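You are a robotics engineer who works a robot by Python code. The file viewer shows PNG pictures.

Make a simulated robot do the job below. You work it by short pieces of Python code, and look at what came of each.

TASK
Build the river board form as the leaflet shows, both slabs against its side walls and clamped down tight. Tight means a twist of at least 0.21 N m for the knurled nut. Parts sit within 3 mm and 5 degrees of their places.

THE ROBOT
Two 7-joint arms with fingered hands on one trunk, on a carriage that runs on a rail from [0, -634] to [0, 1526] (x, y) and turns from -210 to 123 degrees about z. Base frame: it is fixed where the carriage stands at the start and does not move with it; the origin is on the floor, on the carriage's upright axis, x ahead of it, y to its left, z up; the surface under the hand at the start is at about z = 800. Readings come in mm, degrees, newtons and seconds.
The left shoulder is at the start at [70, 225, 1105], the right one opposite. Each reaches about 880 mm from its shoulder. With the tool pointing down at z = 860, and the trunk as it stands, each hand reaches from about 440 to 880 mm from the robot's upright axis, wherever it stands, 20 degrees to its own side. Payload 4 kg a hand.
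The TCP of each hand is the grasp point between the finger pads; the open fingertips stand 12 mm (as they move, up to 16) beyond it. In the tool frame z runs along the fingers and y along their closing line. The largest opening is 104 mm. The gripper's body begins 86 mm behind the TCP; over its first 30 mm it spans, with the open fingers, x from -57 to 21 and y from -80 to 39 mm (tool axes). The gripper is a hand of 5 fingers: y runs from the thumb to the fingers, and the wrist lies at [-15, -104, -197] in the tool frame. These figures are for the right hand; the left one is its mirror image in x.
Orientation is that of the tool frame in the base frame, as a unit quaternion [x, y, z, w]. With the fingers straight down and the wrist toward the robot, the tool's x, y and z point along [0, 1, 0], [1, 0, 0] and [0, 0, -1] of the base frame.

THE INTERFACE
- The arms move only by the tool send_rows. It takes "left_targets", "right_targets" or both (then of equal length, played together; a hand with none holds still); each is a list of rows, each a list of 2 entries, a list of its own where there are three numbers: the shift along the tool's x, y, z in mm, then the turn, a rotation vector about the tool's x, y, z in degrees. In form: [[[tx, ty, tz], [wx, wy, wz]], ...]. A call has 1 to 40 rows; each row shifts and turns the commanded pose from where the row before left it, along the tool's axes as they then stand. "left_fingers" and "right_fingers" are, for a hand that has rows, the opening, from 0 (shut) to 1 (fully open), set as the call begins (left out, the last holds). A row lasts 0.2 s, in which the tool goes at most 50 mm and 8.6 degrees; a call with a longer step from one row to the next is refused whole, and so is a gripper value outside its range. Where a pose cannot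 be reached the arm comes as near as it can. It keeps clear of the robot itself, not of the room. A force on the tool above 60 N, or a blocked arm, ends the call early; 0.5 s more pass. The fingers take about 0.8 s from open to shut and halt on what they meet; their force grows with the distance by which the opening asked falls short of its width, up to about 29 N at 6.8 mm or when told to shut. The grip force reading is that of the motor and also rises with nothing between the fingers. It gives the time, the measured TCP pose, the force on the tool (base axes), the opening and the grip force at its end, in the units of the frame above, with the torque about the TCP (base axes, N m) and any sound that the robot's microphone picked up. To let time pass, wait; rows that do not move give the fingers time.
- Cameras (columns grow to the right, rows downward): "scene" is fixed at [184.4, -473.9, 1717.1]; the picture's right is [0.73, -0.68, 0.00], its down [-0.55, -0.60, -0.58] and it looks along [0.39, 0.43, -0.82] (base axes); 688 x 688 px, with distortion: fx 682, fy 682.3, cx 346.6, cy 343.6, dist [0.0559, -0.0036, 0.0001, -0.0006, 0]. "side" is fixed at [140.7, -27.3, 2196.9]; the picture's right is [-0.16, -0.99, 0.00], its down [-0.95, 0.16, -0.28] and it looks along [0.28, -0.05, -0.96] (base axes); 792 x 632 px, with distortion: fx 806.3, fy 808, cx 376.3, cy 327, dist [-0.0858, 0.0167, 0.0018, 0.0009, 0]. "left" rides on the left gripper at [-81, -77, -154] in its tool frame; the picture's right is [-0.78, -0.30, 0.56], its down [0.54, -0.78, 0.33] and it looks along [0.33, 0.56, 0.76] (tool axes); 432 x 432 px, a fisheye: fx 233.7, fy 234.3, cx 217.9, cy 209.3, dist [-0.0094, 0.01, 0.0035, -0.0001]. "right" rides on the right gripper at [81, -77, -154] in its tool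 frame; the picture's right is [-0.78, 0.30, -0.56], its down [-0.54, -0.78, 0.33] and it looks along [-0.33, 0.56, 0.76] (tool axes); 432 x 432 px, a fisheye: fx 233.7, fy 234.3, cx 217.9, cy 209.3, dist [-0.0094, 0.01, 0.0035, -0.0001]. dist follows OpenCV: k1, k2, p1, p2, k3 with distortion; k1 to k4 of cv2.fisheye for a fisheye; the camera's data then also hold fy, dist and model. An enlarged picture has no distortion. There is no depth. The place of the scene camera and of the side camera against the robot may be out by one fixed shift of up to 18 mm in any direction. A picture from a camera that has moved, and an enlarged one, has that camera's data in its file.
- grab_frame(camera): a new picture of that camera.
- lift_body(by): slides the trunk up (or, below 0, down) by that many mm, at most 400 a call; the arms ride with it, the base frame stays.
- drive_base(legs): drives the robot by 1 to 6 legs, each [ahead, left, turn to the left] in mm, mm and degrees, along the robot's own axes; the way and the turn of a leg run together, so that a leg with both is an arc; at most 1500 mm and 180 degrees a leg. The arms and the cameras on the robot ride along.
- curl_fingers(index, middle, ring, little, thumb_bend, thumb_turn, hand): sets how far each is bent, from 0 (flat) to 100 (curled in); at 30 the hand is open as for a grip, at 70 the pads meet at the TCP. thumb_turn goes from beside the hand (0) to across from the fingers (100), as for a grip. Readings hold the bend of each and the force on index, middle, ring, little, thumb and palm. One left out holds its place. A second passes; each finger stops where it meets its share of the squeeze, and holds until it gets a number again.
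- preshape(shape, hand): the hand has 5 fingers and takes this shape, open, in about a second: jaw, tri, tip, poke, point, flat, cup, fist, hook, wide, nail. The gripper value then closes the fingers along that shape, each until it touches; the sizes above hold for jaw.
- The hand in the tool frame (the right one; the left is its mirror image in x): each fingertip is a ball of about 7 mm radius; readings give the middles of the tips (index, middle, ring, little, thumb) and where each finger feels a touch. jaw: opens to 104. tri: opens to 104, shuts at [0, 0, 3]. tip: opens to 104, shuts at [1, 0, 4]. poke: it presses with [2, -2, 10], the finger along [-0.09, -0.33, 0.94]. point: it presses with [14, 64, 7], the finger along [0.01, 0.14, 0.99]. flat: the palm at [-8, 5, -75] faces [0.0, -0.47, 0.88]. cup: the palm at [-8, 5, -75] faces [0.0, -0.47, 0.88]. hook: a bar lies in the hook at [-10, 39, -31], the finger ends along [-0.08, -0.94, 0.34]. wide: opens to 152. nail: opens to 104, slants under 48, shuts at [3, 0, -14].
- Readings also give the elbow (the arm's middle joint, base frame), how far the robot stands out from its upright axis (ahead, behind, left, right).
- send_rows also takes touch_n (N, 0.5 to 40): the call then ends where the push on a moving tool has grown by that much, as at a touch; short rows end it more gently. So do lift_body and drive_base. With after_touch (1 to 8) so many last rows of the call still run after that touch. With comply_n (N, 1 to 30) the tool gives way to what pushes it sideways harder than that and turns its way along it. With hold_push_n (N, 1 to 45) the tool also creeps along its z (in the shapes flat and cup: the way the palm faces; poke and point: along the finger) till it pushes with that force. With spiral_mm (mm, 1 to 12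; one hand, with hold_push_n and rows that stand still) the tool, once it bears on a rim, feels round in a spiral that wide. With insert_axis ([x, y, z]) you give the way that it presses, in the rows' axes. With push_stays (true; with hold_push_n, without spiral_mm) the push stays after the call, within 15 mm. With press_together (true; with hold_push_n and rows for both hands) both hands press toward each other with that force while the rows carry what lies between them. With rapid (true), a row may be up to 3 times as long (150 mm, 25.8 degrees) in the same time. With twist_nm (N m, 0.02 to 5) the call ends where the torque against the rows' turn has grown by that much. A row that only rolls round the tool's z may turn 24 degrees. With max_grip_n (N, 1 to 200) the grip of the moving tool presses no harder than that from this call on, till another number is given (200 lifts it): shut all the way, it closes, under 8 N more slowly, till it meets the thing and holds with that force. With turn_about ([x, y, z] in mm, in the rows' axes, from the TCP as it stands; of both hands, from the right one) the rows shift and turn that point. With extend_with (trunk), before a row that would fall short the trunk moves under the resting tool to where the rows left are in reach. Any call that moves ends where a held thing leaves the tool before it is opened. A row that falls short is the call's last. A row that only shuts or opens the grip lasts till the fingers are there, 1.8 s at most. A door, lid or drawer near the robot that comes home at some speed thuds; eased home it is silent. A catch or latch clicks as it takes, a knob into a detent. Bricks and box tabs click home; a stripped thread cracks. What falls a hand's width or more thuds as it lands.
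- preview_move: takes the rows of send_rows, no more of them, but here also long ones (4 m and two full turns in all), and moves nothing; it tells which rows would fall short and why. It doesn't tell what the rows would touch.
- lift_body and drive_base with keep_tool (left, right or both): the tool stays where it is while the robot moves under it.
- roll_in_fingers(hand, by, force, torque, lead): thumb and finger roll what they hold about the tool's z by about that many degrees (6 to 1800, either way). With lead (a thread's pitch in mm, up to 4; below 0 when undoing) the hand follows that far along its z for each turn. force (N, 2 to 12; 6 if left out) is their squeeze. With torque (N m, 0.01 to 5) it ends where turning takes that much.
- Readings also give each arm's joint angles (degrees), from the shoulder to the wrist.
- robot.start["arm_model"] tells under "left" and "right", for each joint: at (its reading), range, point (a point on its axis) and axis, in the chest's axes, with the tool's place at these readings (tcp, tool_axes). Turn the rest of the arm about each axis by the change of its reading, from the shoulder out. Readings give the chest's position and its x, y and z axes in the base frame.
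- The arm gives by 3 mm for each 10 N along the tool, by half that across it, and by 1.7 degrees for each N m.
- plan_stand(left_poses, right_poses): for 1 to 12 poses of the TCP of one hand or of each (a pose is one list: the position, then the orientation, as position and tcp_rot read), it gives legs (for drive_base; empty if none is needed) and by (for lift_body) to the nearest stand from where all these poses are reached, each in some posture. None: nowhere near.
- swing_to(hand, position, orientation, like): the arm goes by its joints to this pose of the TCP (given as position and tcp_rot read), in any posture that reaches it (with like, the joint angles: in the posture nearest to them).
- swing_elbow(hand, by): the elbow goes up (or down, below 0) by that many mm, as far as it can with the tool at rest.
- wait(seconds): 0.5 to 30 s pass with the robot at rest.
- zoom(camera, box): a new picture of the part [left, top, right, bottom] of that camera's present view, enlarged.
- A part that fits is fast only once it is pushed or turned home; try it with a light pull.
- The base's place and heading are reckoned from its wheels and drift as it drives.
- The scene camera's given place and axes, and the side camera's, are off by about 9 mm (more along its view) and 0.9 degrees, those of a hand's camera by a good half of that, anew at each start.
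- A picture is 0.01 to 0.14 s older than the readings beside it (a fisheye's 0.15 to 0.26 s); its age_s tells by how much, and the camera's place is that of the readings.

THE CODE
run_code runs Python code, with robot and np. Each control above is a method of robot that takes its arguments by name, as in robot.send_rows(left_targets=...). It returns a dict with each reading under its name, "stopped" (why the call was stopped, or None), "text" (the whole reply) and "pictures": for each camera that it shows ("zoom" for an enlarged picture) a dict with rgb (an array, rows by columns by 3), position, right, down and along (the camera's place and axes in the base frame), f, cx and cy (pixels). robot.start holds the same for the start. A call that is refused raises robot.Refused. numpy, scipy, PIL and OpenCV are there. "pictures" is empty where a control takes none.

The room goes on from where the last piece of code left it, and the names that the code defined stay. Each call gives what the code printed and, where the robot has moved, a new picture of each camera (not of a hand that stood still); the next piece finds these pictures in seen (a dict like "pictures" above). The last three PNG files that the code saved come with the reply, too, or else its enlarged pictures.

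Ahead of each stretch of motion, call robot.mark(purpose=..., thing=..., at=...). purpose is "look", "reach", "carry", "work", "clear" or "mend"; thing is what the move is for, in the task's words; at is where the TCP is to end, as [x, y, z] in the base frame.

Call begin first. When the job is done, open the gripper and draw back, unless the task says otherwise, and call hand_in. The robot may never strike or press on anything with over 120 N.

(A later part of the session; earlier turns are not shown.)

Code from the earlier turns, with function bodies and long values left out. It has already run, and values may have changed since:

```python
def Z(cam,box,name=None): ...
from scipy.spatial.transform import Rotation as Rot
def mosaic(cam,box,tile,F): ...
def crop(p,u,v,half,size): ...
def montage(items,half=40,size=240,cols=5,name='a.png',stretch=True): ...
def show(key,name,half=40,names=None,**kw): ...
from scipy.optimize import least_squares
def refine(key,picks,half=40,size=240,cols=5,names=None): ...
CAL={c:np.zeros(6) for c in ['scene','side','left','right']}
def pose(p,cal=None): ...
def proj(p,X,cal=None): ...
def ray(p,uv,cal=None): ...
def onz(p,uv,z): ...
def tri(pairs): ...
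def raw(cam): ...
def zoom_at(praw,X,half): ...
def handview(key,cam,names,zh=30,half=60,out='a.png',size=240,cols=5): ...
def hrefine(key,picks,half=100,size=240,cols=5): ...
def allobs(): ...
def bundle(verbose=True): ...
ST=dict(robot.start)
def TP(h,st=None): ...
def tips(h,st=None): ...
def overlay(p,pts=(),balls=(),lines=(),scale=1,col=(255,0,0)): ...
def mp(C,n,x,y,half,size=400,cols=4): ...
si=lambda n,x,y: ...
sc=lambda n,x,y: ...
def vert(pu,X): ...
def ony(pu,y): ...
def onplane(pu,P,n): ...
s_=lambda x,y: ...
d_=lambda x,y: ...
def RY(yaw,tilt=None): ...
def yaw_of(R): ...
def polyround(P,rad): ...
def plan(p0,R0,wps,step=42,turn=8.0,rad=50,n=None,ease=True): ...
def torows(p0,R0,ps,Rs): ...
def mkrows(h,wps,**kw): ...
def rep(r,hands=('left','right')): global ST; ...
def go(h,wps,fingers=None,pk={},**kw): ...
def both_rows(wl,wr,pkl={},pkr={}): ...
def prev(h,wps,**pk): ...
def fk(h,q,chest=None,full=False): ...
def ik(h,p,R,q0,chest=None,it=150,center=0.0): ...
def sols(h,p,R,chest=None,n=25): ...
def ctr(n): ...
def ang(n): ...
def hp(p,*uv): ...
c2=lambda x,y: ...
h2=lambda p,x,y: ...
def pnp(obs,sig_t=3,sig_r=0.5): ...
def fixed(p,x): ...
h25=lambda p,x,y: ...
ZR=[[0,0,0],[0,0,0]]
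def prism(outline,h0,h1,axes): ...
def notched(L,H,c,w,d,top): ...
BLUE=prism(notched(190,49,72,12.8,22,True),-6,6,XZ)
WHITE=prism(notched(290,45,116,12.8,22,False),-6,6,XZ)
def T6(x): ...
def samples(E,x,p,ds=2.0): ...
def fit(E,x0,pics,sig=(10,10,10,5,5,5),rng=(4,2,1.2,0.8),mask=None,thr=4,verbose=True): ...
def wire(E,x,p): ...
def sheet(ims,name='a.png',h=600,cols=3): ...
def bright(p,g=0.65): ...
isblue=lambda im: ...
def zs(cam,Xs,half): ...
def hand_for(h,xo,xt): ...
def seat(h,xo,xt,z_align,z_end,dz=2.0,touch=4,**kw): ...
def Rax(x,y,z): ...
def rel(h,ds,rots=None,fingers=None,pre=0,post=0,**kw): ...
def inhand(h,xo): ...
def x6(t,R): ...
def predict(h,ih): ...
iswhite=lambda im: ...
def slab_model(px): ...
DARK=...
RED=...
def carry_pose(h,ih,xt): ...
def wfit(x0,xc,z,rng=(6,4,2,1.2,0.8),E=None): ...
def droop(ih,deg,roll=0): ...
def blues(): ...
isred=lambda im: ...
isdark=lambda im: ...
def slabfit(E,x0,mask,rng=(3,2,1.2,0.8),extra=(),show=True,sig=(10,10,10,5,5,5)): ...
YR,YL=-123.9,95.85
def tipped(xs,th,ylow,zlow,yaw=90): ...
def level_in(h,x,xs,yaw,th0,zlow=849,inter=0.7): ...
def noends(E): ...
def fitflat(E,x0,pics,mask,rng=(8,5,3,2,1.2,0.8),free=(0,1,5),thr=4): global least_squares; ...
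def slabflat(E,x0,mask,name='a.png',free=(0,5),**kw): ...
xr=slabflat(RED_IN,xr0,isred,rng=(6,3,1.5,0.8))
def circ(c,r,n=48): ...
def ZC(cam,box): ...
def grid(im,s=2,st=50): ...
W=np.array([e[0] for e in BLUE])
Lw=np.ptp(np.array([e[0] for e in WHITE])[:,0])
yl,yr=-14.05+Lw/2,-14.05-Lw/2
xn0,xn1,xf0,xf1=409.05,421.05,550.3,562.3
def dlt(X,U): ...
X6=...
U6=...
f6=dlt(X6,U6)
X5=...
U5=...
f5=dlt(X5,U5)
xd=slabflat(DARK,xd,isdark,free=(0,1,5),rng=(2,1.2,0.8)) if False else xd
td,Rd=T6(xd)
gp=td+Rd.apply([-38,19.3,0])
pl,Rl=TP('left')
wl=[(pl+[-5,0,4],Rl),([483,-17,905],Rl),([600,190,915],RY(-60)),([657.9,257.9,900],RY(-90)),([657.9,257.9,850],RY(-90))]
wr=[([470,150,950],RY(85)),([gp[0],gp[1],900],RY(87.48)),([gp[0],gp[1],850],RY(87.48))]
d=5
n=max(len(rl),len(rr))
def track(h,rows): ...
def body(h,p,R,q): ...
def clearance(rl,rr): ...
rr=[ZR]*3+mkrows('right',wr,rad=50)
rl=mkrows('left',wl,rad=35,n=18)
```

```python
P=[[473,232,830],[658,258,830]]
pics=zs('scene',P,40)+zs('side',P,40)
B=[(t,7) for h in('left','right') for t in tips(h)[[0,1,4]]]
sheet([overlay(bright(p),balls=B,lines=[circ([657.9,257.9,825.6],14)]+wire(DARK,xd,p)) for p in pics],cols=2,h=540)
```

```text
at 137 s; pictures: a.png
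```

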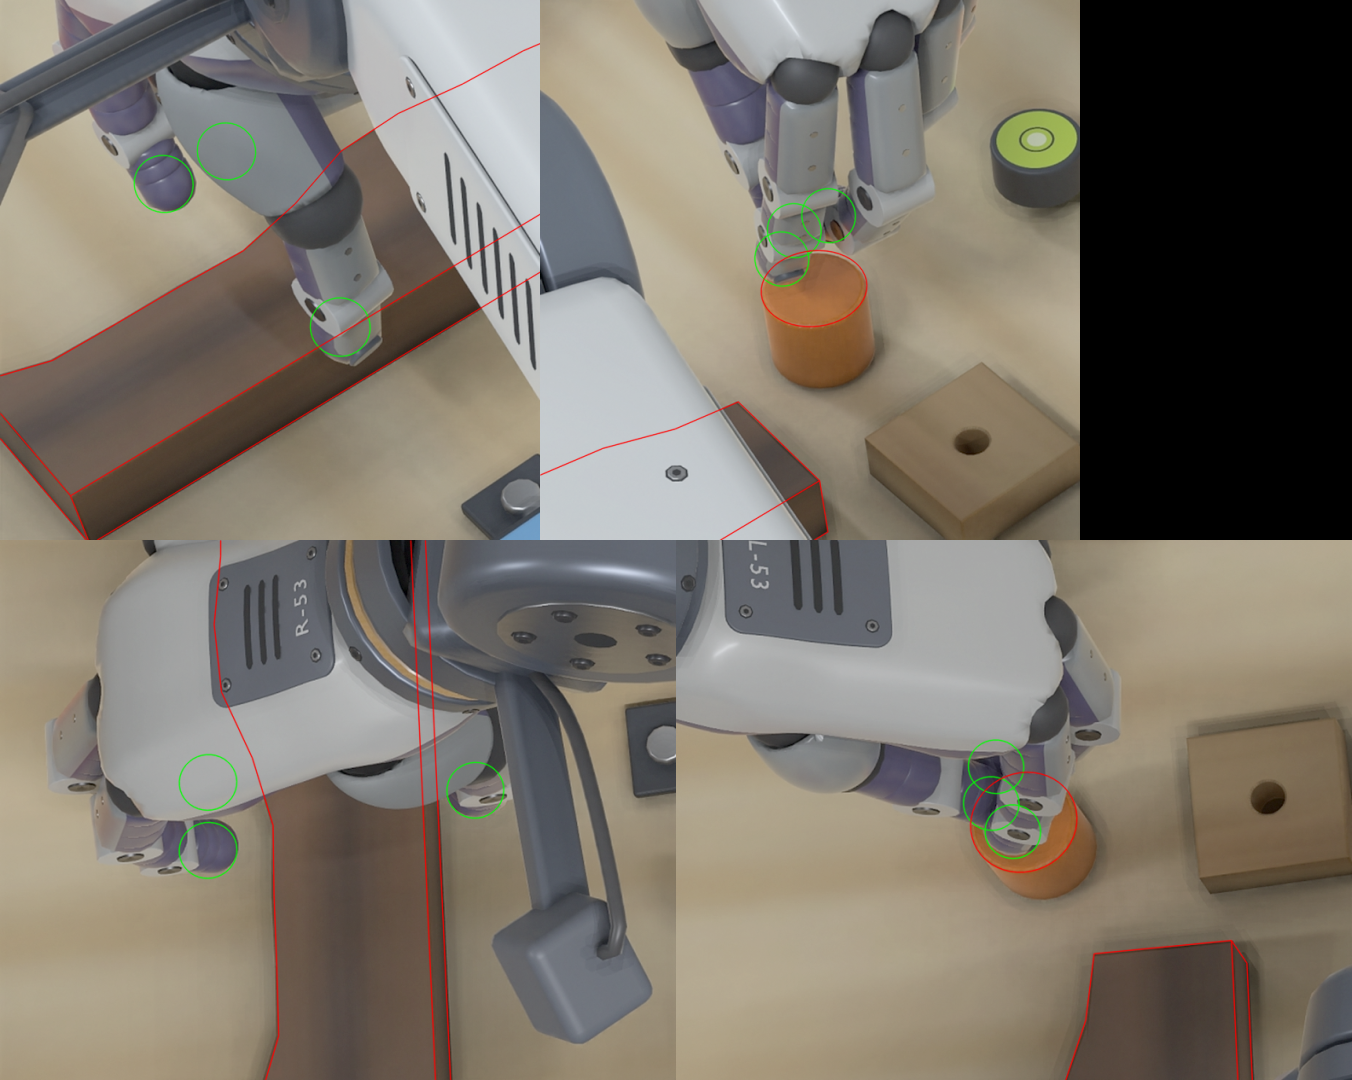

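```python
def rel2(dl,dr,**kw):
    a={}
    for h,ds in(('left',dl),('right',dr)):
        p0,R0=TP(h);a[h+'_targets']=torows(p0,R0,[p0+np.array(d,float) for d in ds],[R0]*len(ds))
    return rep(robot.send_rows(**a,**kw))
dl=[[0,0,0],[0,0,-3],[-0.2,0,-10],[-0.3,0,-18],[-0.3,0,-23.5],[-0.3,0,-26]]
dr=[[0.2,1.5,-3],[0.4,3.4,-9],[0.4,3.4,-16],[0.4,3.4,-23],[0.4,3.4,-28.5],[0.4,3.4,-31]]
r=rel2(dl,dr,left_fingers=0.40,touch_n=6)
if not r['stopped']:
    r=rep(robot.send_rows(left_targets=[ZR]*5,right_targets=[ZR]*5,left_fingers=0,right_fingers=0,max_grip_n=17))
print(tips('left'),tips('right'))
```

```text
t 138.8 stopped: None |  {}
  left [658.5 258.3 824.9] ypr [-90.34   0.11  -0.11] F [-0.5, 0.3, 0.7] T [0.01, -0.01, -0.01] w 41.9 g 0.1 [0.1, 0.1, 0.0, 0.0, 0.0, 0.1] q [71.5, 32.0, -61.9, 44.2, 103.1, -86.1, -83.1]
  right [473.  235.6 817.1] ypr [87.36  0.23  0.01] F [0.2, 0.3, 0.6] T [0.0, -0.01, -0.01] w 50.5 g 0.0 [0.0, 0.0, 0.1, 0.1, 0.1, 0.0] q [75.2, -4.7, -87.8, 73.0, 82.6, -52.6, -12.4]
t 141.0 stopped: None |  {'left_mean force': [-0.08, 0.07, 0.32], 'right_mean force': [-0.22, 0.09, 0.22]}
  left [658.5 258.2 824.8] ypr [-90.34   0.23  -0.11] F [-0.6, 0.0, 0.1] T [0.01, 0.01, -0.01] w 21.5 g 11.8 [4.9, 6.1, 0.0, 0.0, 11.6, 0.0] q [71.5, 32.0, -61.9, 44.2, 103.1, -86.1, -83.1]
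  right [473.  235.6 817.1] ypr [87.36  0.23  0.12] F [-0.8, -0.3, 0.3] T [0.02, 0.05, 0.01] w 34.6 g 17.2 [8.0, 7.4, 0.1, 0.0, 15.2, 0.0] q [75.2, -4.6, -87.7, 73.0, 82.6, -52.6, -12.4]
[[649.77 238.94 820.87]
 [667.18 240.64 821.2 ]
 [684.   265.47 887.98]
 [694.91 265.12 892.24]
 [658.49 275.39 821.87]] [[464.89 257.6  813.28]
 [483.19 259.36 813.71]
 [497.66 228.54 880.29]
 [509.13 227.1  886.04]
 [471.25 208.76 813.65]]
at 141 s; pictures: scene, right, left, side
```

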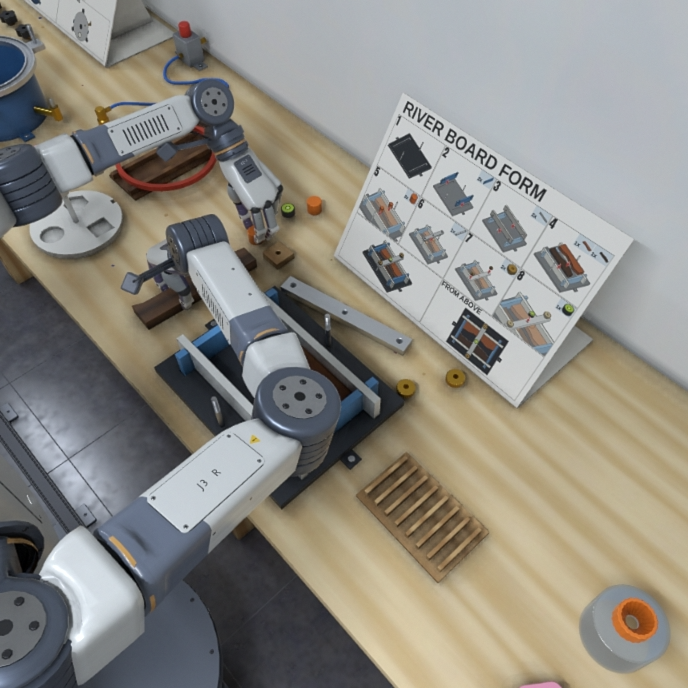

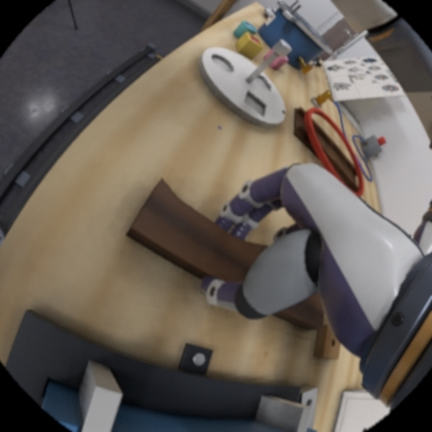

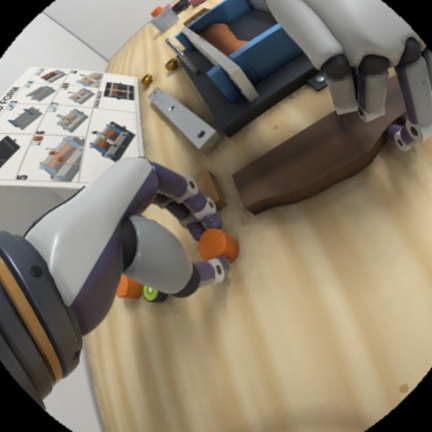

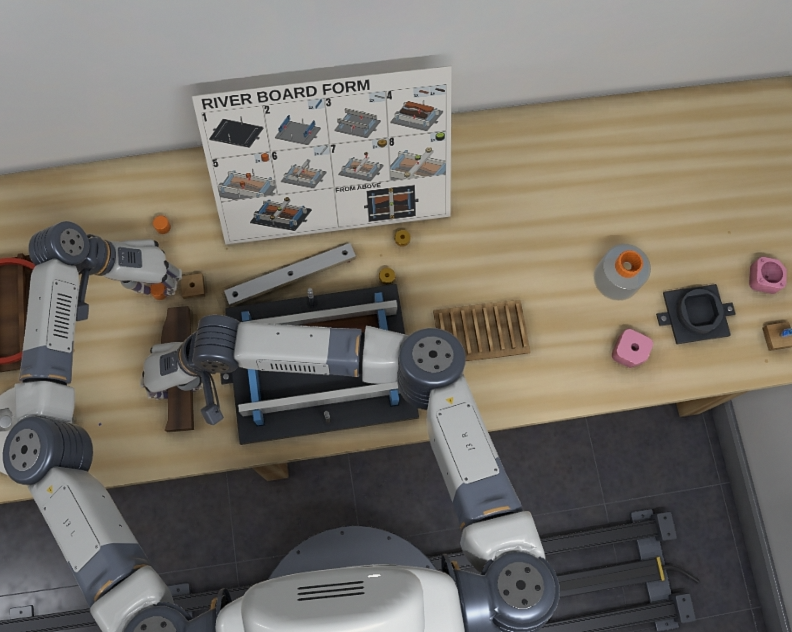

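```python
xd1=slabflat(DARK,np.r_[xd[:3],0,0,xd[5]],isdark,free=(0,1,5),rng=(3,2,1.2,0.8),name='a.png')
ih=inhand('right',xd1);print(ih[0],ih[1].as_euler('xyz',degrees=True))
pics=zs('left',[[658,258,820]],30)+zs('scene',[[658,258,820]],25)
sheet([bright(p)['rgb'] for p in pics],cols=2,h=500,name='b.png')
xt=tipped(446.0,6,YR+7,851,yaw=-90);print(xt)
t,R=T6(xt);print(t+R.apply([109,0,0]),t+R.apply([-109,0,0]),t+R.apply([0,40,0]))
for dg in (0,3.5):
    p,R=carry_pose('right',droop(ih,dg) if dg else ih,xt);print(dg,p,yaw_of(R))
print(predict('right',droop(ih,3.5)))
```

```text
fit [509.83 212.19 800.     0.     0.    -3.46] n [180, 90, 160, 113] med 0.1478010113547542
[-37.94 -21.73  16.91] [ 179.89    0.23 -179.18]
[446.    -8.5  862.39   0.     6.   -90.  ]
[ 446.  -116.9  851. ] [446.    99.91 873.79] [486.    -8.5  862.39]
0 [467.15  27.68 883.39] [ 0.82 -0.11  6.23]
3.5 [467.15  27.33 884.35] [ 0.83 -0.06  9.73]
[510.62 212.15 801.34   0.05  -3.5   -3.46]
at 141 s; pictures: a.png, b.png
```

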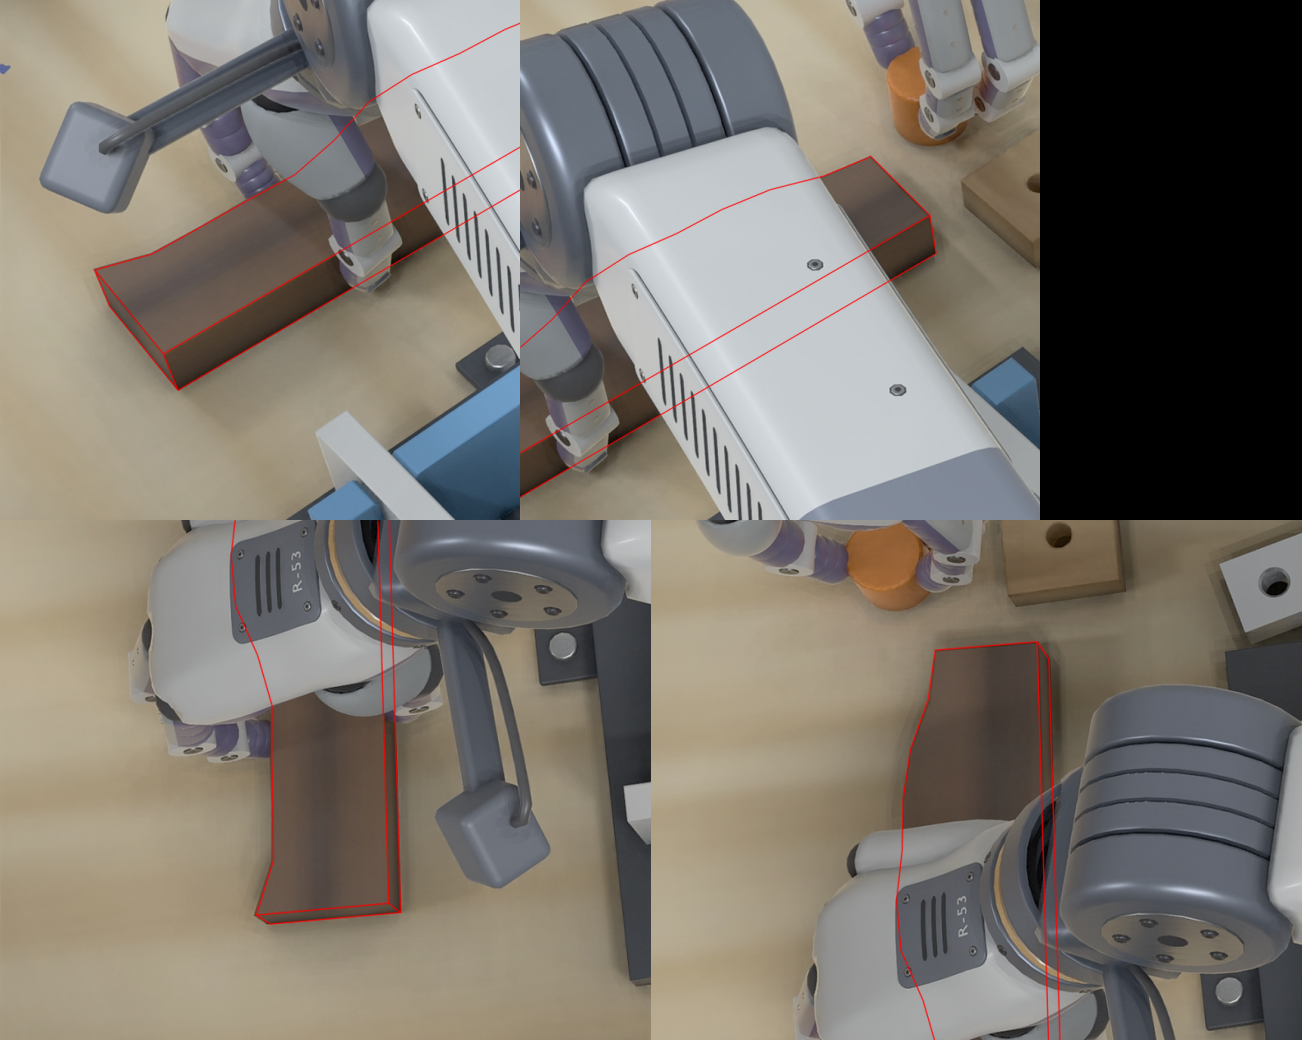

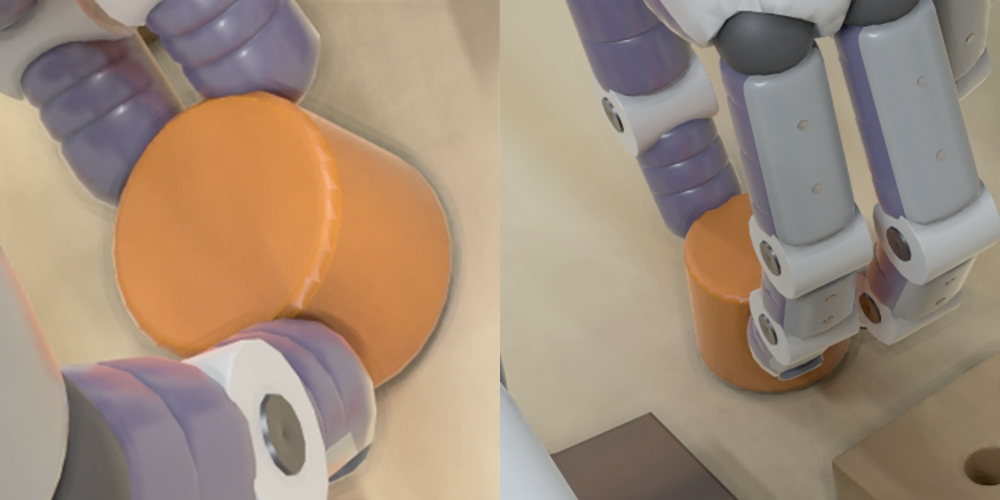

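```python
ihd=droop(ih,-3.5)
xt=tipped(446.5,6,YR+8,853,yaw=-90)
pt,Rt=carry_pose('right',ihd,xt);print(pt,yaw_of(Rt))
p0,R0=TP('right')
wps=[(p0+[-6,0,50],R0),(p0+[-8,-10,110],RY(80)),([pt[0],pt[1]+10,935],Rt),(pt+[0,0,20],Rt),(pt,Rt)]
rows=mkrows('right',wps,rad=35,step=36,turn=7)
for p,R in track('right',rows):
    x=x6(p+R.apply(ihd[0]),R*ihd[1]);t,Ro=T6(x);print(p.round(),(t+Ro.apply([109,18,0])).round(),(t+Ro.apply([-109,18,0])).round())
print(robot.preview_move(right_targets=rows)['text'])
clearance([ZR]*len(rows),rows)
```

```text
[467.64  28.82 886.41] [ 0.81 -0.16  2.73]
[472. 236. 827.] [617. 224. 800.] [400. 237. 813.]
[469. 235. 851.] [615. 223. 824.] [398. 236. 837.]
[467. 232. 885.] [612. 215. 858.] [395. 236. 871.]
[465. 222. 916.] [609. 194. 890.] [394. 231. 902.]
[465. 208. 925.] [605. 167. 899.] [395. 224. 912.]
[465. 198. 928.] [600. 141. 901.] [398. 222. 914.]
[466. 184. 929.] [592. 112. 901.] [401. 215. 915.]
[466. 169. 930.] [584.  82. 901.] [405. 207. 916.]
[466. 153. 930.] [573.  54. 901.] [410. 198. 917.]
[466. 137. 931.] [561.  27. 901.] [416. 189. 918.]
[466. 122. 931.] [548.   1. 901.] [423. 179. 919.]
[467. 106. 932.] [534. -23. 901.] [430. 168. 920.]
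[467.  91. 933.] [519. -45. 901.] [437. 156. 921.]
[467.  75. 933.] [503. -66. 901.] [445. 144. 922.]
[467.  62. 934.] [486. -81. 901.] [453. 133. 923.]
[467.  54. 933.] [470. -91. 899.] [462. 126. 922.]
[468.  34. 920.] [ 464. -111.  886.] [464. 106. 909.]
[468.  29. 897.] [ 465. -116.  863.] [465. 101. 886.]
[468.  29. 886.] [ 464. -116.  853.] [464. 101. 876.]
every row is in reach
right fingertips at the last pose, as now bent (base frame): [[490.0, 39.0, 883.0], [492.0, 21.0, 883.0], [462.0, 1.0, 948.0], [461.0, -10.0, 954.0], [441.0, 29.0, 883.0]]
clear [ 69.  64.  57.  64.  79.  91. 108. 126. 143. 151. 159. 168. 177. 187. 196. 195. 209. 210. 209.] 
 [ 72.  32. -62.  44. 103. -86. -83.] [ 86.  19. -92. 119.  48. -92.  99.]
at 141 s; pictures: scene, side
```

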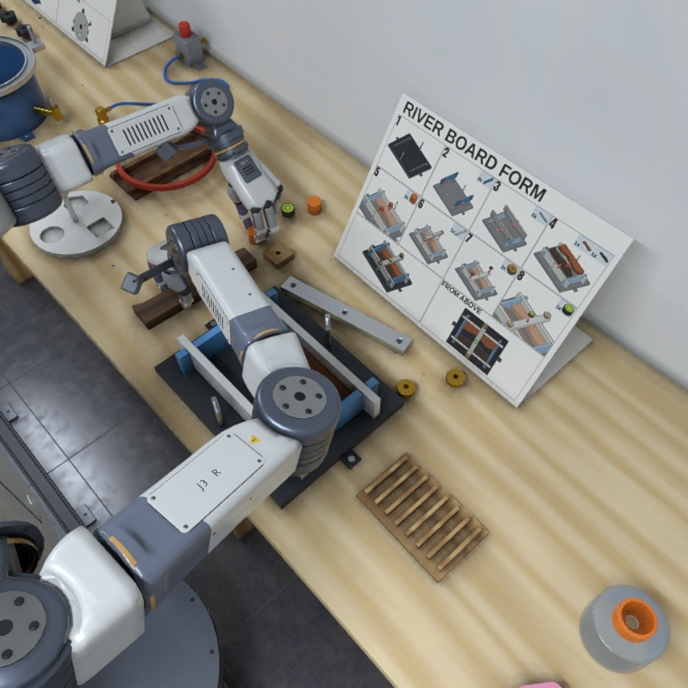

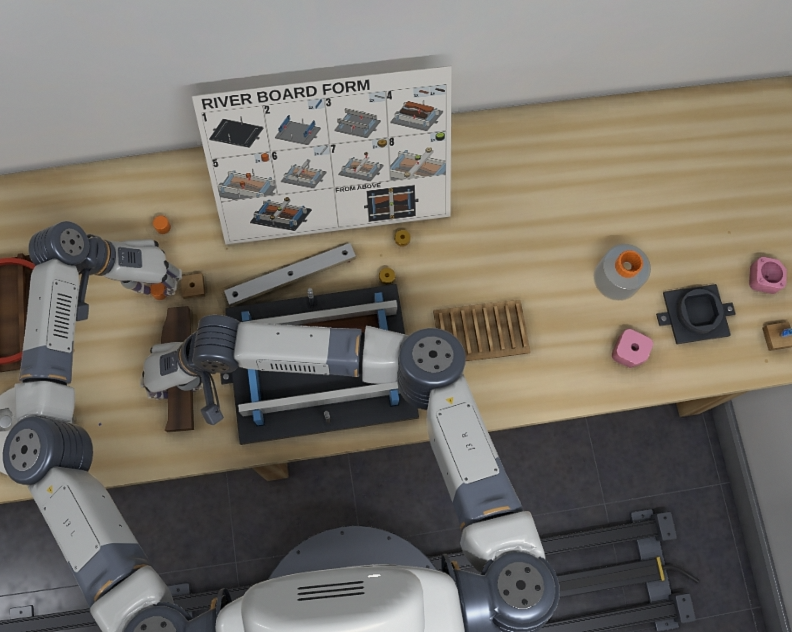

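```python
wps=[(p0+[-6,0,50],R0),(p0+[-8,-10,110],RY(80)),([pt[0],pt[1]+10,935],Rt),(pt+[0,0,16],Rt)]
robot.mark(purpose='carry',thing='dark slab',at=[467,24,831])
r=go('right',wps,pk=dict(rad=35,step=36,turn=7))
x=slabfit(DARK,predict('right',ihd),isdark,rng=(5,3,2,1.2,0.8))
ih2=inhand('right',x);print(ih2[0],ih2[1].as_euler('xyz',degrees=True))
t,Ro=T6(x);print(t+Ro.apply([109,0,0]),t+Ro.apply([-109,0,0]))
```

```text
t 145.0 stopped: None |  {}
  right [467.6  26.9 901.3] ypr [ 1.15 -0.54  2.36] F [0.7, 0.2, -2.1] T [0.03, 0.01, -0.02] w 34.4 g 17.1 [8.1, 7.1, 0.0, 0.1, 15.1, 0.0] q [89.8, 19.0, -91.2, 119.2, 51.8, -92.7, 99.2]
fit [443.31  -9.8  891.38  -0.32   6.86 -89.33] n [7, 5, 116, 39] med 0.09891632762272361
[-36.59 -25.11   8.18] [ 179.1    -4.51 -179.48]
[ 444.58 -118.02  878.35] [442.04  98.41 904.4 ]
at 145 s; pictures: scene, right, side, a.png
```

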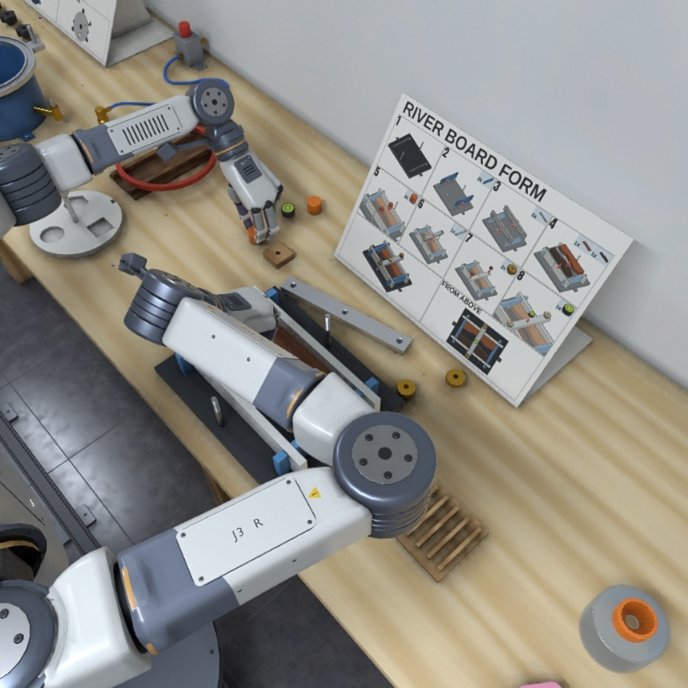

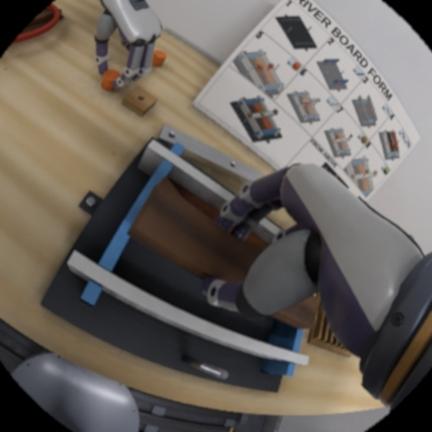

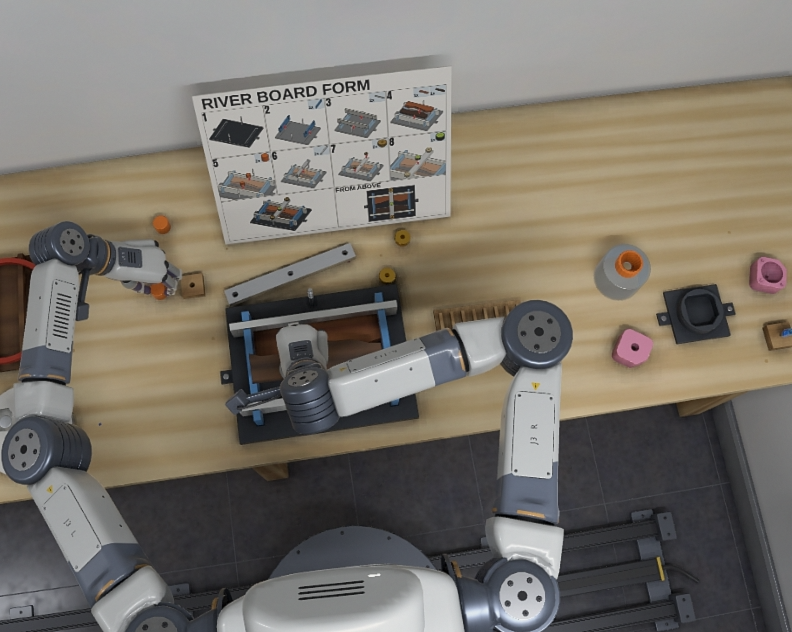

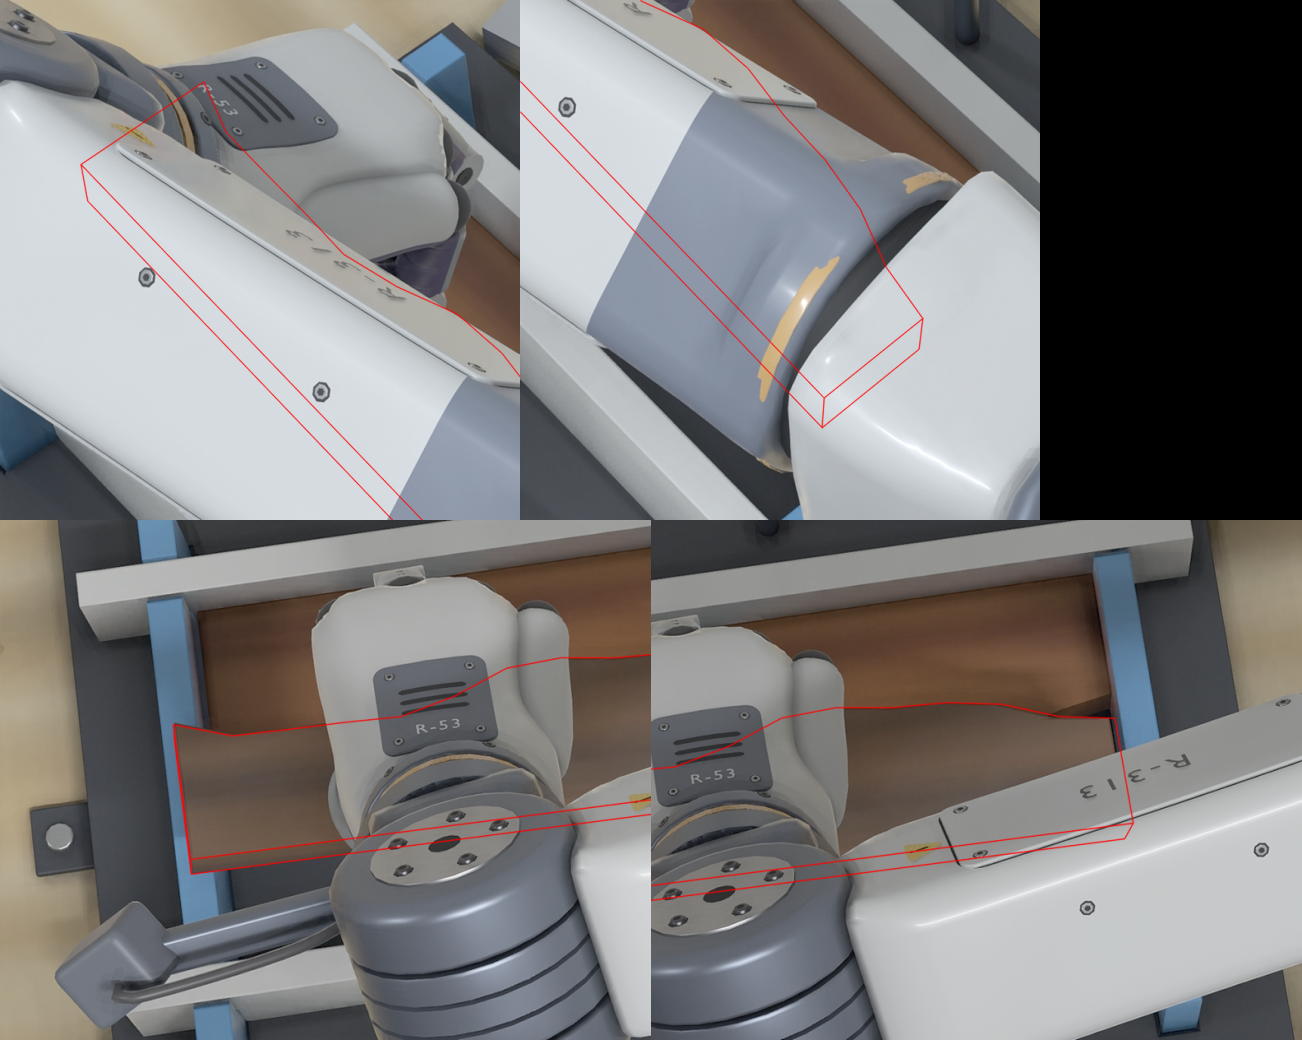

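```python
print(CAL.keys())
x0=predict('right',ihd);t,R=T6(x0);P=[t+R.apply([s,22,10]) for s in(-75,80)]
pics=zs('side',P,52)+zs('right',P,70)+zs('left',[t+R.apply([0,22,10])],60)
x=fit(DARK,x0,pics[:4],mask=isdark,rng=(4,3,2,1.2,0.8),sig=(5,5,3,3,3,3))
sheet([overlay(bright(p),lines=wire(DARK,x,p)) for p in pics],cols=3,h=480)
ih2=inhand('right',x);print(ih2[0],ih2[1].as_euler('xyz',degrees=True),ihd[0])
t,Ro=T6(x);print(t+Ro.apply([109,0,0]),t+Ro.apply([-109,0,0]))
```

```text
dict_keys(['scene', 'side', 'left', 'right'])
fit [446.11  -7.72 879.79   1.89   6.38 -89.27] n [89, 45, 171, 104] med 0.3387144828969459
[-35.04 -22.38  19.86] [-178.69   -4.03 -179.55] [-37.02 -21.73  20.2 ]
[ 447.5  -116.04  867.68] [444.72 100.59 891.9 ]
at 145 s; pictures: a.png
```

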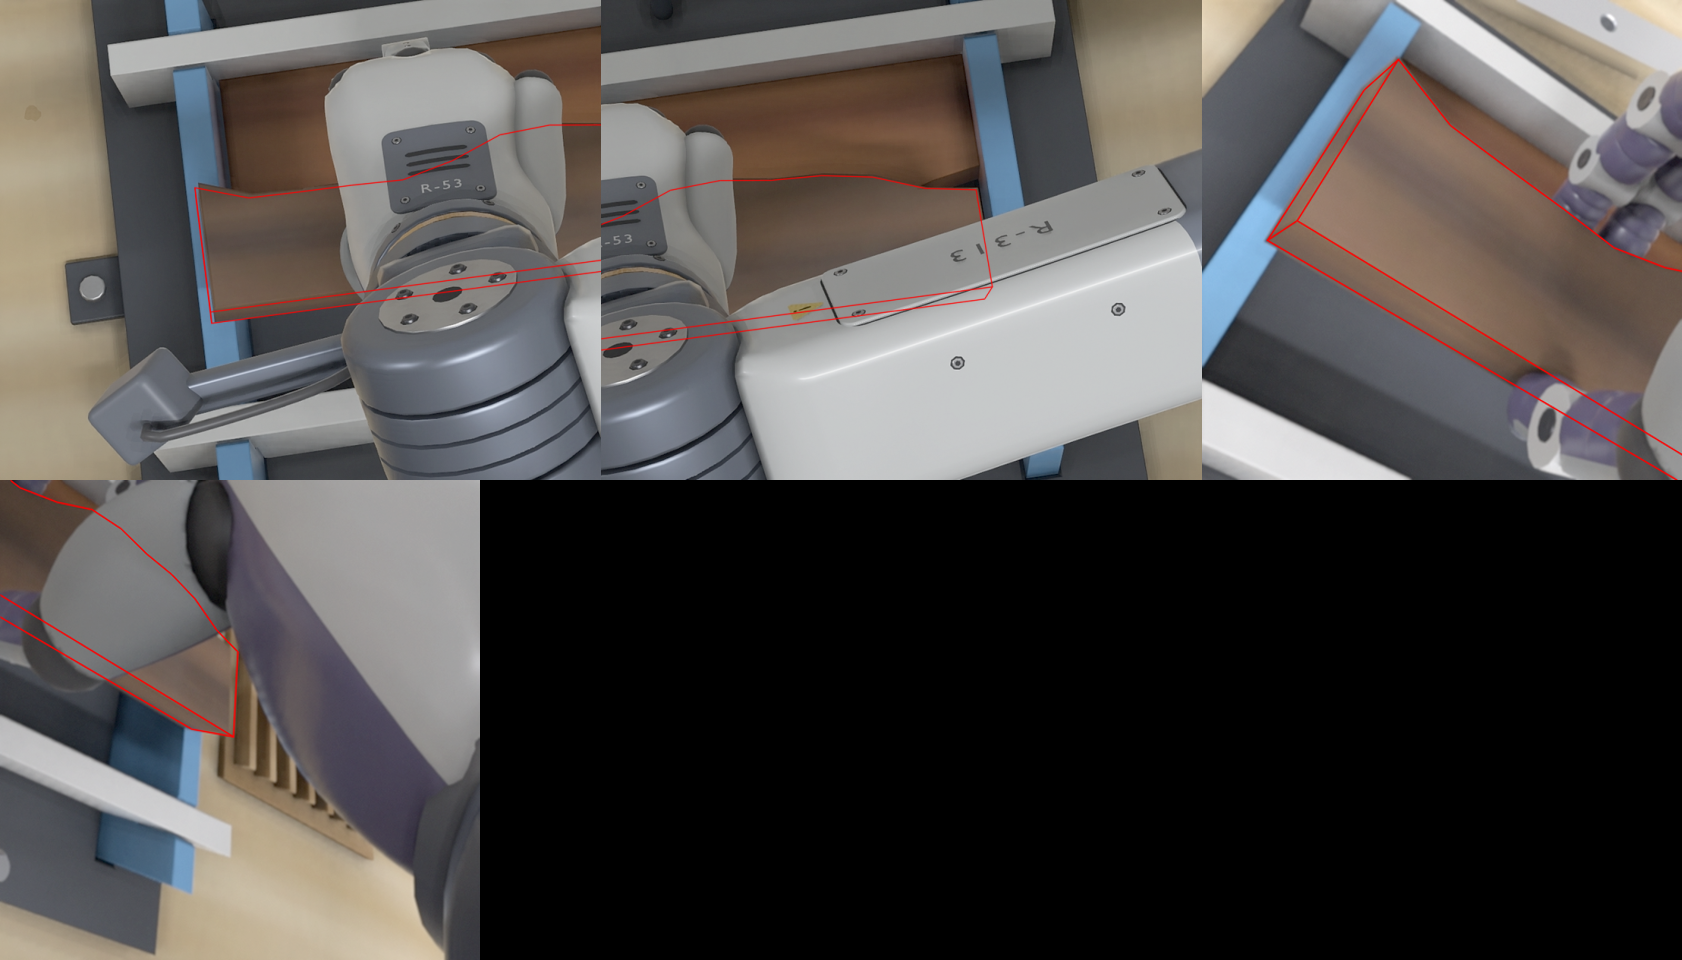

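```python
t,R=T6(x);P=[t+R.apply([s,22,20]) for s in(-100,100)]
pics=zs('side',P,24)
x1=x.copy();x1[3]=0.5
x1=fitflat(DARK,x1,pics,isdark,rng=(2.5,1.5,1.0,0.8))
sheet([bright(p)['rgb'] for p in pics]+[overlay(bright(p),lines=wire(DARK,x1,p)+[[[420,YL,860],[550,YL,860]],[[420,YR,860],[550,YR,860]]]) for p in pics],cols=2,h=560)
t,Ro=T6(x1);print(t+Ro.apply([109,0,0]),t+Ro.apply([-109,0,0]))
```

```text
fit [446.2   -8.64 879.79   0.5    6.38 -89.27] n [96, 30] med 0.15095410132280224
[ 447.57 -116.96  867.68] [444.82  99.68 891.9 ]
at 145 s; pictures: a.png
```

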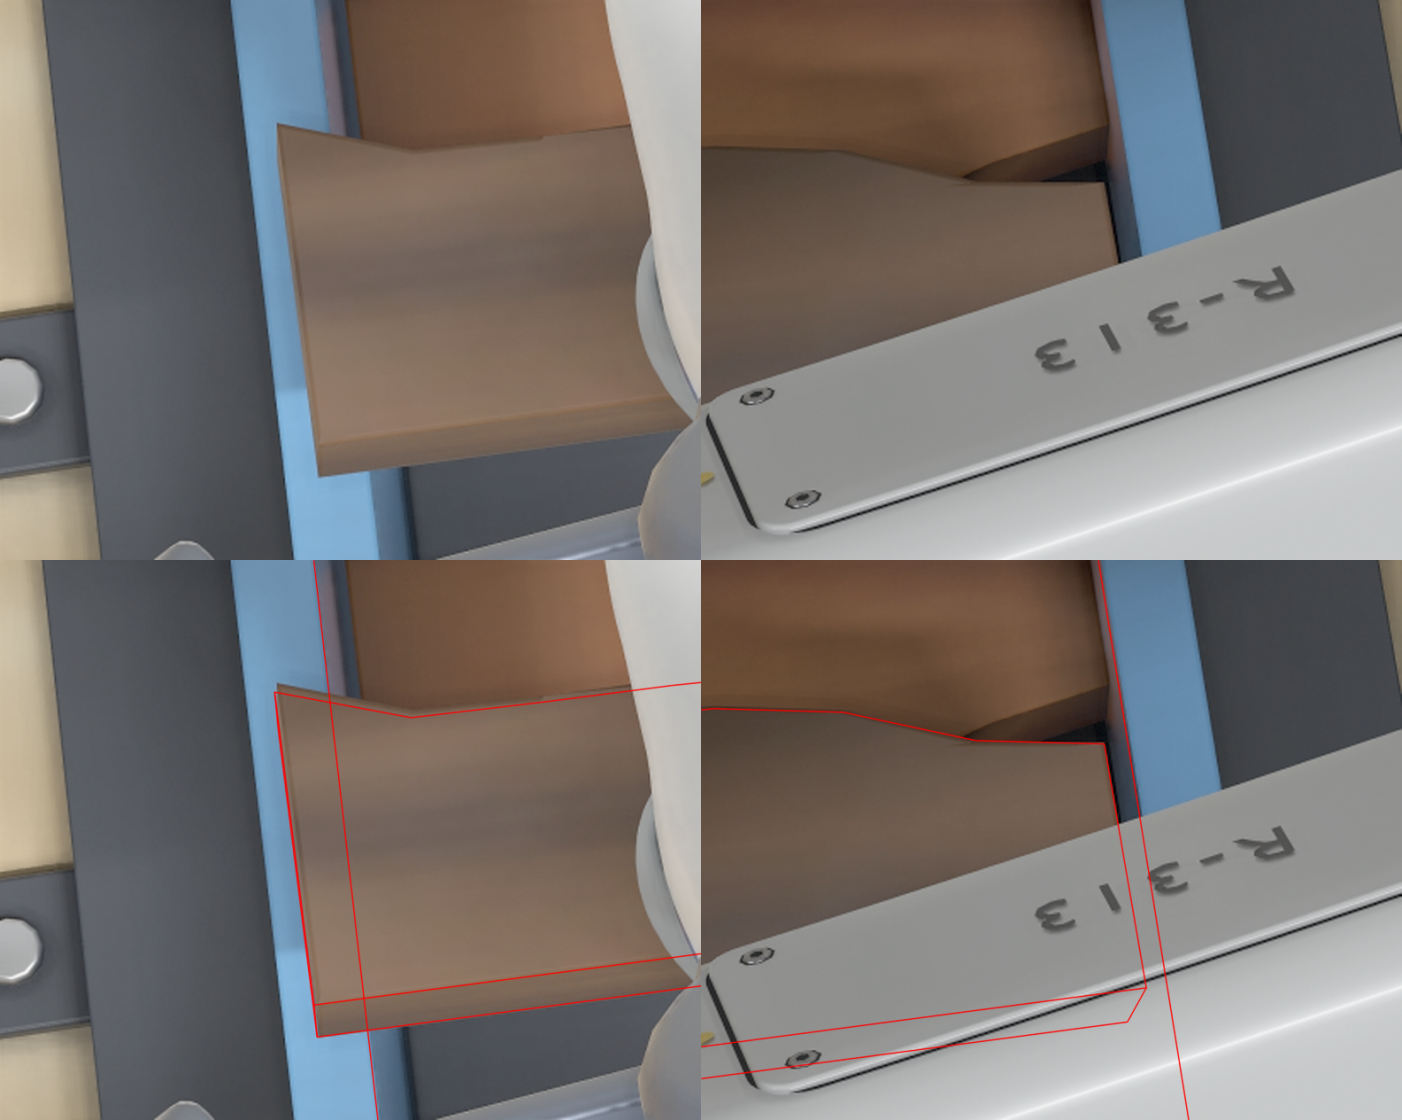

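```python
def liveedge(E,x):
    t,R=T6(x);V=np.array([e[0] for e in E]);V=V[(V[:,1]>10)&(V[:,2]>10)];V=R.apply(V)+t;return V[np.argsort(V[:,1])]
Vr=liveedge(RED,xr);Vd=liveedge(DARK,[446.5,-14.05,814.6,0,0,-90]);ys=np.linspace(-122,94,25)
print(np.c_[ys,np.interp(ys,Vr[:,1],Vr[:,0]),np.interp(ys,Vr[:,1],Vr[:,0])-np.interp(ys,Vd[:,1],Vd[:,0])].round(1).T)
x1[3]=1.4
rows=level_in('right',x1,446.3,-90,6.4)
print(np.round(np.array(rows).reshape(-1,6),2))
robot.mark(purpose='carry',thing='dark slab',at=[468,24,831])
r=rep(robot.send_rows(right_targets=rows,touch_n=5),['right'])
ih2=inhand('right',x1) if False else ih2
```

```text
[[-122.  -113.  -104.   -95.   -86.   -77.   -68.   -59.   -50.   -41.   -32.   -23.   -14.    -5.     4.    13.    22.    31.    40.    49.    58.    67.
    76.    85.    94. ]
 [ 506.7  505.2  503.5  500.6  498.   498.1  498.5  501.6  504.6  505.8  507.1  507.9  508.8  511.2  513.7  513.9  514.2  511.4  508.7  506.   503.2  502.8
   502.5  501.6  500.7]
 [  24.    21.    17.7   11.5    5.8    4.5    3.6    6.3    9.     9.1    9.2   10.7   12.3   18.3   24.3   26.8   29.4   26.5   23.5   20.8   18.1   17.6
    17.2   13.6    9.6]]
[[-4.93  0.7  18.99  1.37  0.03  0.63]
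 [-2.5  -0.02 -0.1   0.    0.    0.  ]
 [ 0.39  0.06  4.04  0.01 -1.6   0.02]
 [ 0.39  0.06  4.05  0.01 -1.6   0.02]
 [ 0.39  0.06  4.06  0.01 -1.6   0.02]
 [ 0.39  0.06  4.07  0.01 -1.6   0.02]]
t 147.2 stopped: None |  {}
  right [469.1  24.  868.9] ypr [ 0.76  0.87 -3.65] F [0.2, -0.4, -1.3] T [0.05, 0.04, -0.01] w 34.1 g 17.0 [8.1, 7.2, 0.1, 0.0, 15.1, 0.0] q [88.5, 15.6, -95.6, 115.2, 51.2, -94.4, 98.1]
at 147 s; pictures: scene, right, side
```

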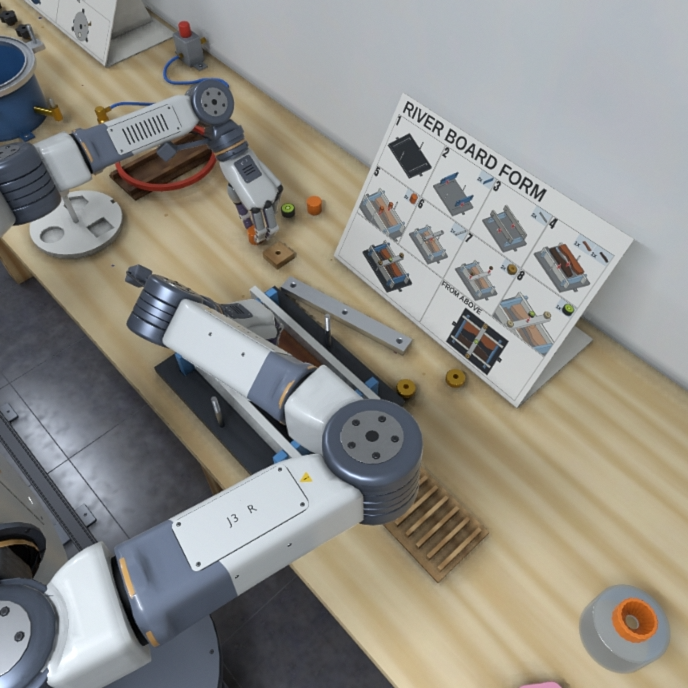

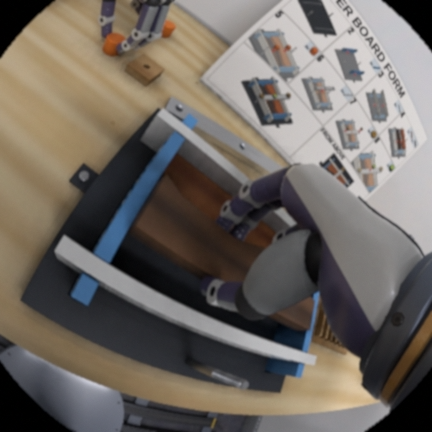

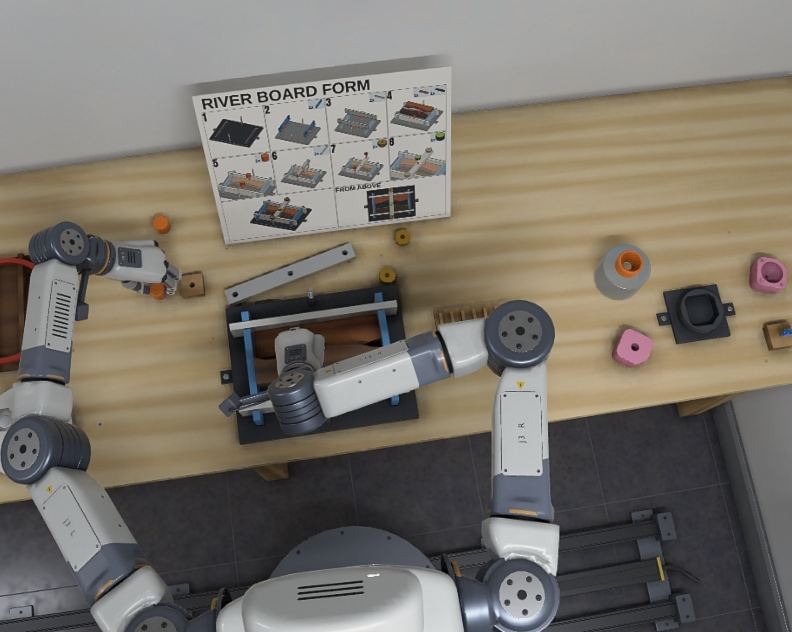

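```python
x0=predict('right',ih2);print(x0);t,R=T6(x0)
pics=zs('side',[t+R.apply([s,22,20]) for s in(-95,95)],28)+zs('right',[t+R.apply([s,22,10]) for s in(-75,80)],70)
xh=fit(DARK,x0,pics[2:],mask=isdark,rng=(2,1.2,0.8),sig=(1,1,1,2,2,2))
x2=fitflat(DARK,xh,pics[:2],isdark,rng=(2.5,1.5,1.0,0.8))
sheet([overlay(bright(p),lines=wire(DARK,x2,p)) for p in pics],cols=2,h=540)
t,Ro=T6(x2);print(t+Ro.apply([109,0,0]),t+Ro.apply([-109,0,0]));print(tips('right'))
```

```text
[446.88 -12.5  851.66   0.43   0.38 -89.76]
fit [445.78 -11.54 852.95  -0.4    0.82 -90.91] n [126, 106] med 0.07095359055995006
fit [445.59 -13.48 852.95  -0.4    0.82 -91.05] n [67, 32] med 0.14620579666715372
[ 443.59 -122.46  851.39] [447.59  95.49 854.51]
[[490.81  32.95 863.29]
 [491.85  16.19 865.85]
 [466.64   2.94 936.83]
 [464.16  -9.02 941.53]
 [441.66  23.46 866.14]]
at 147 s; pictures: a.png
```

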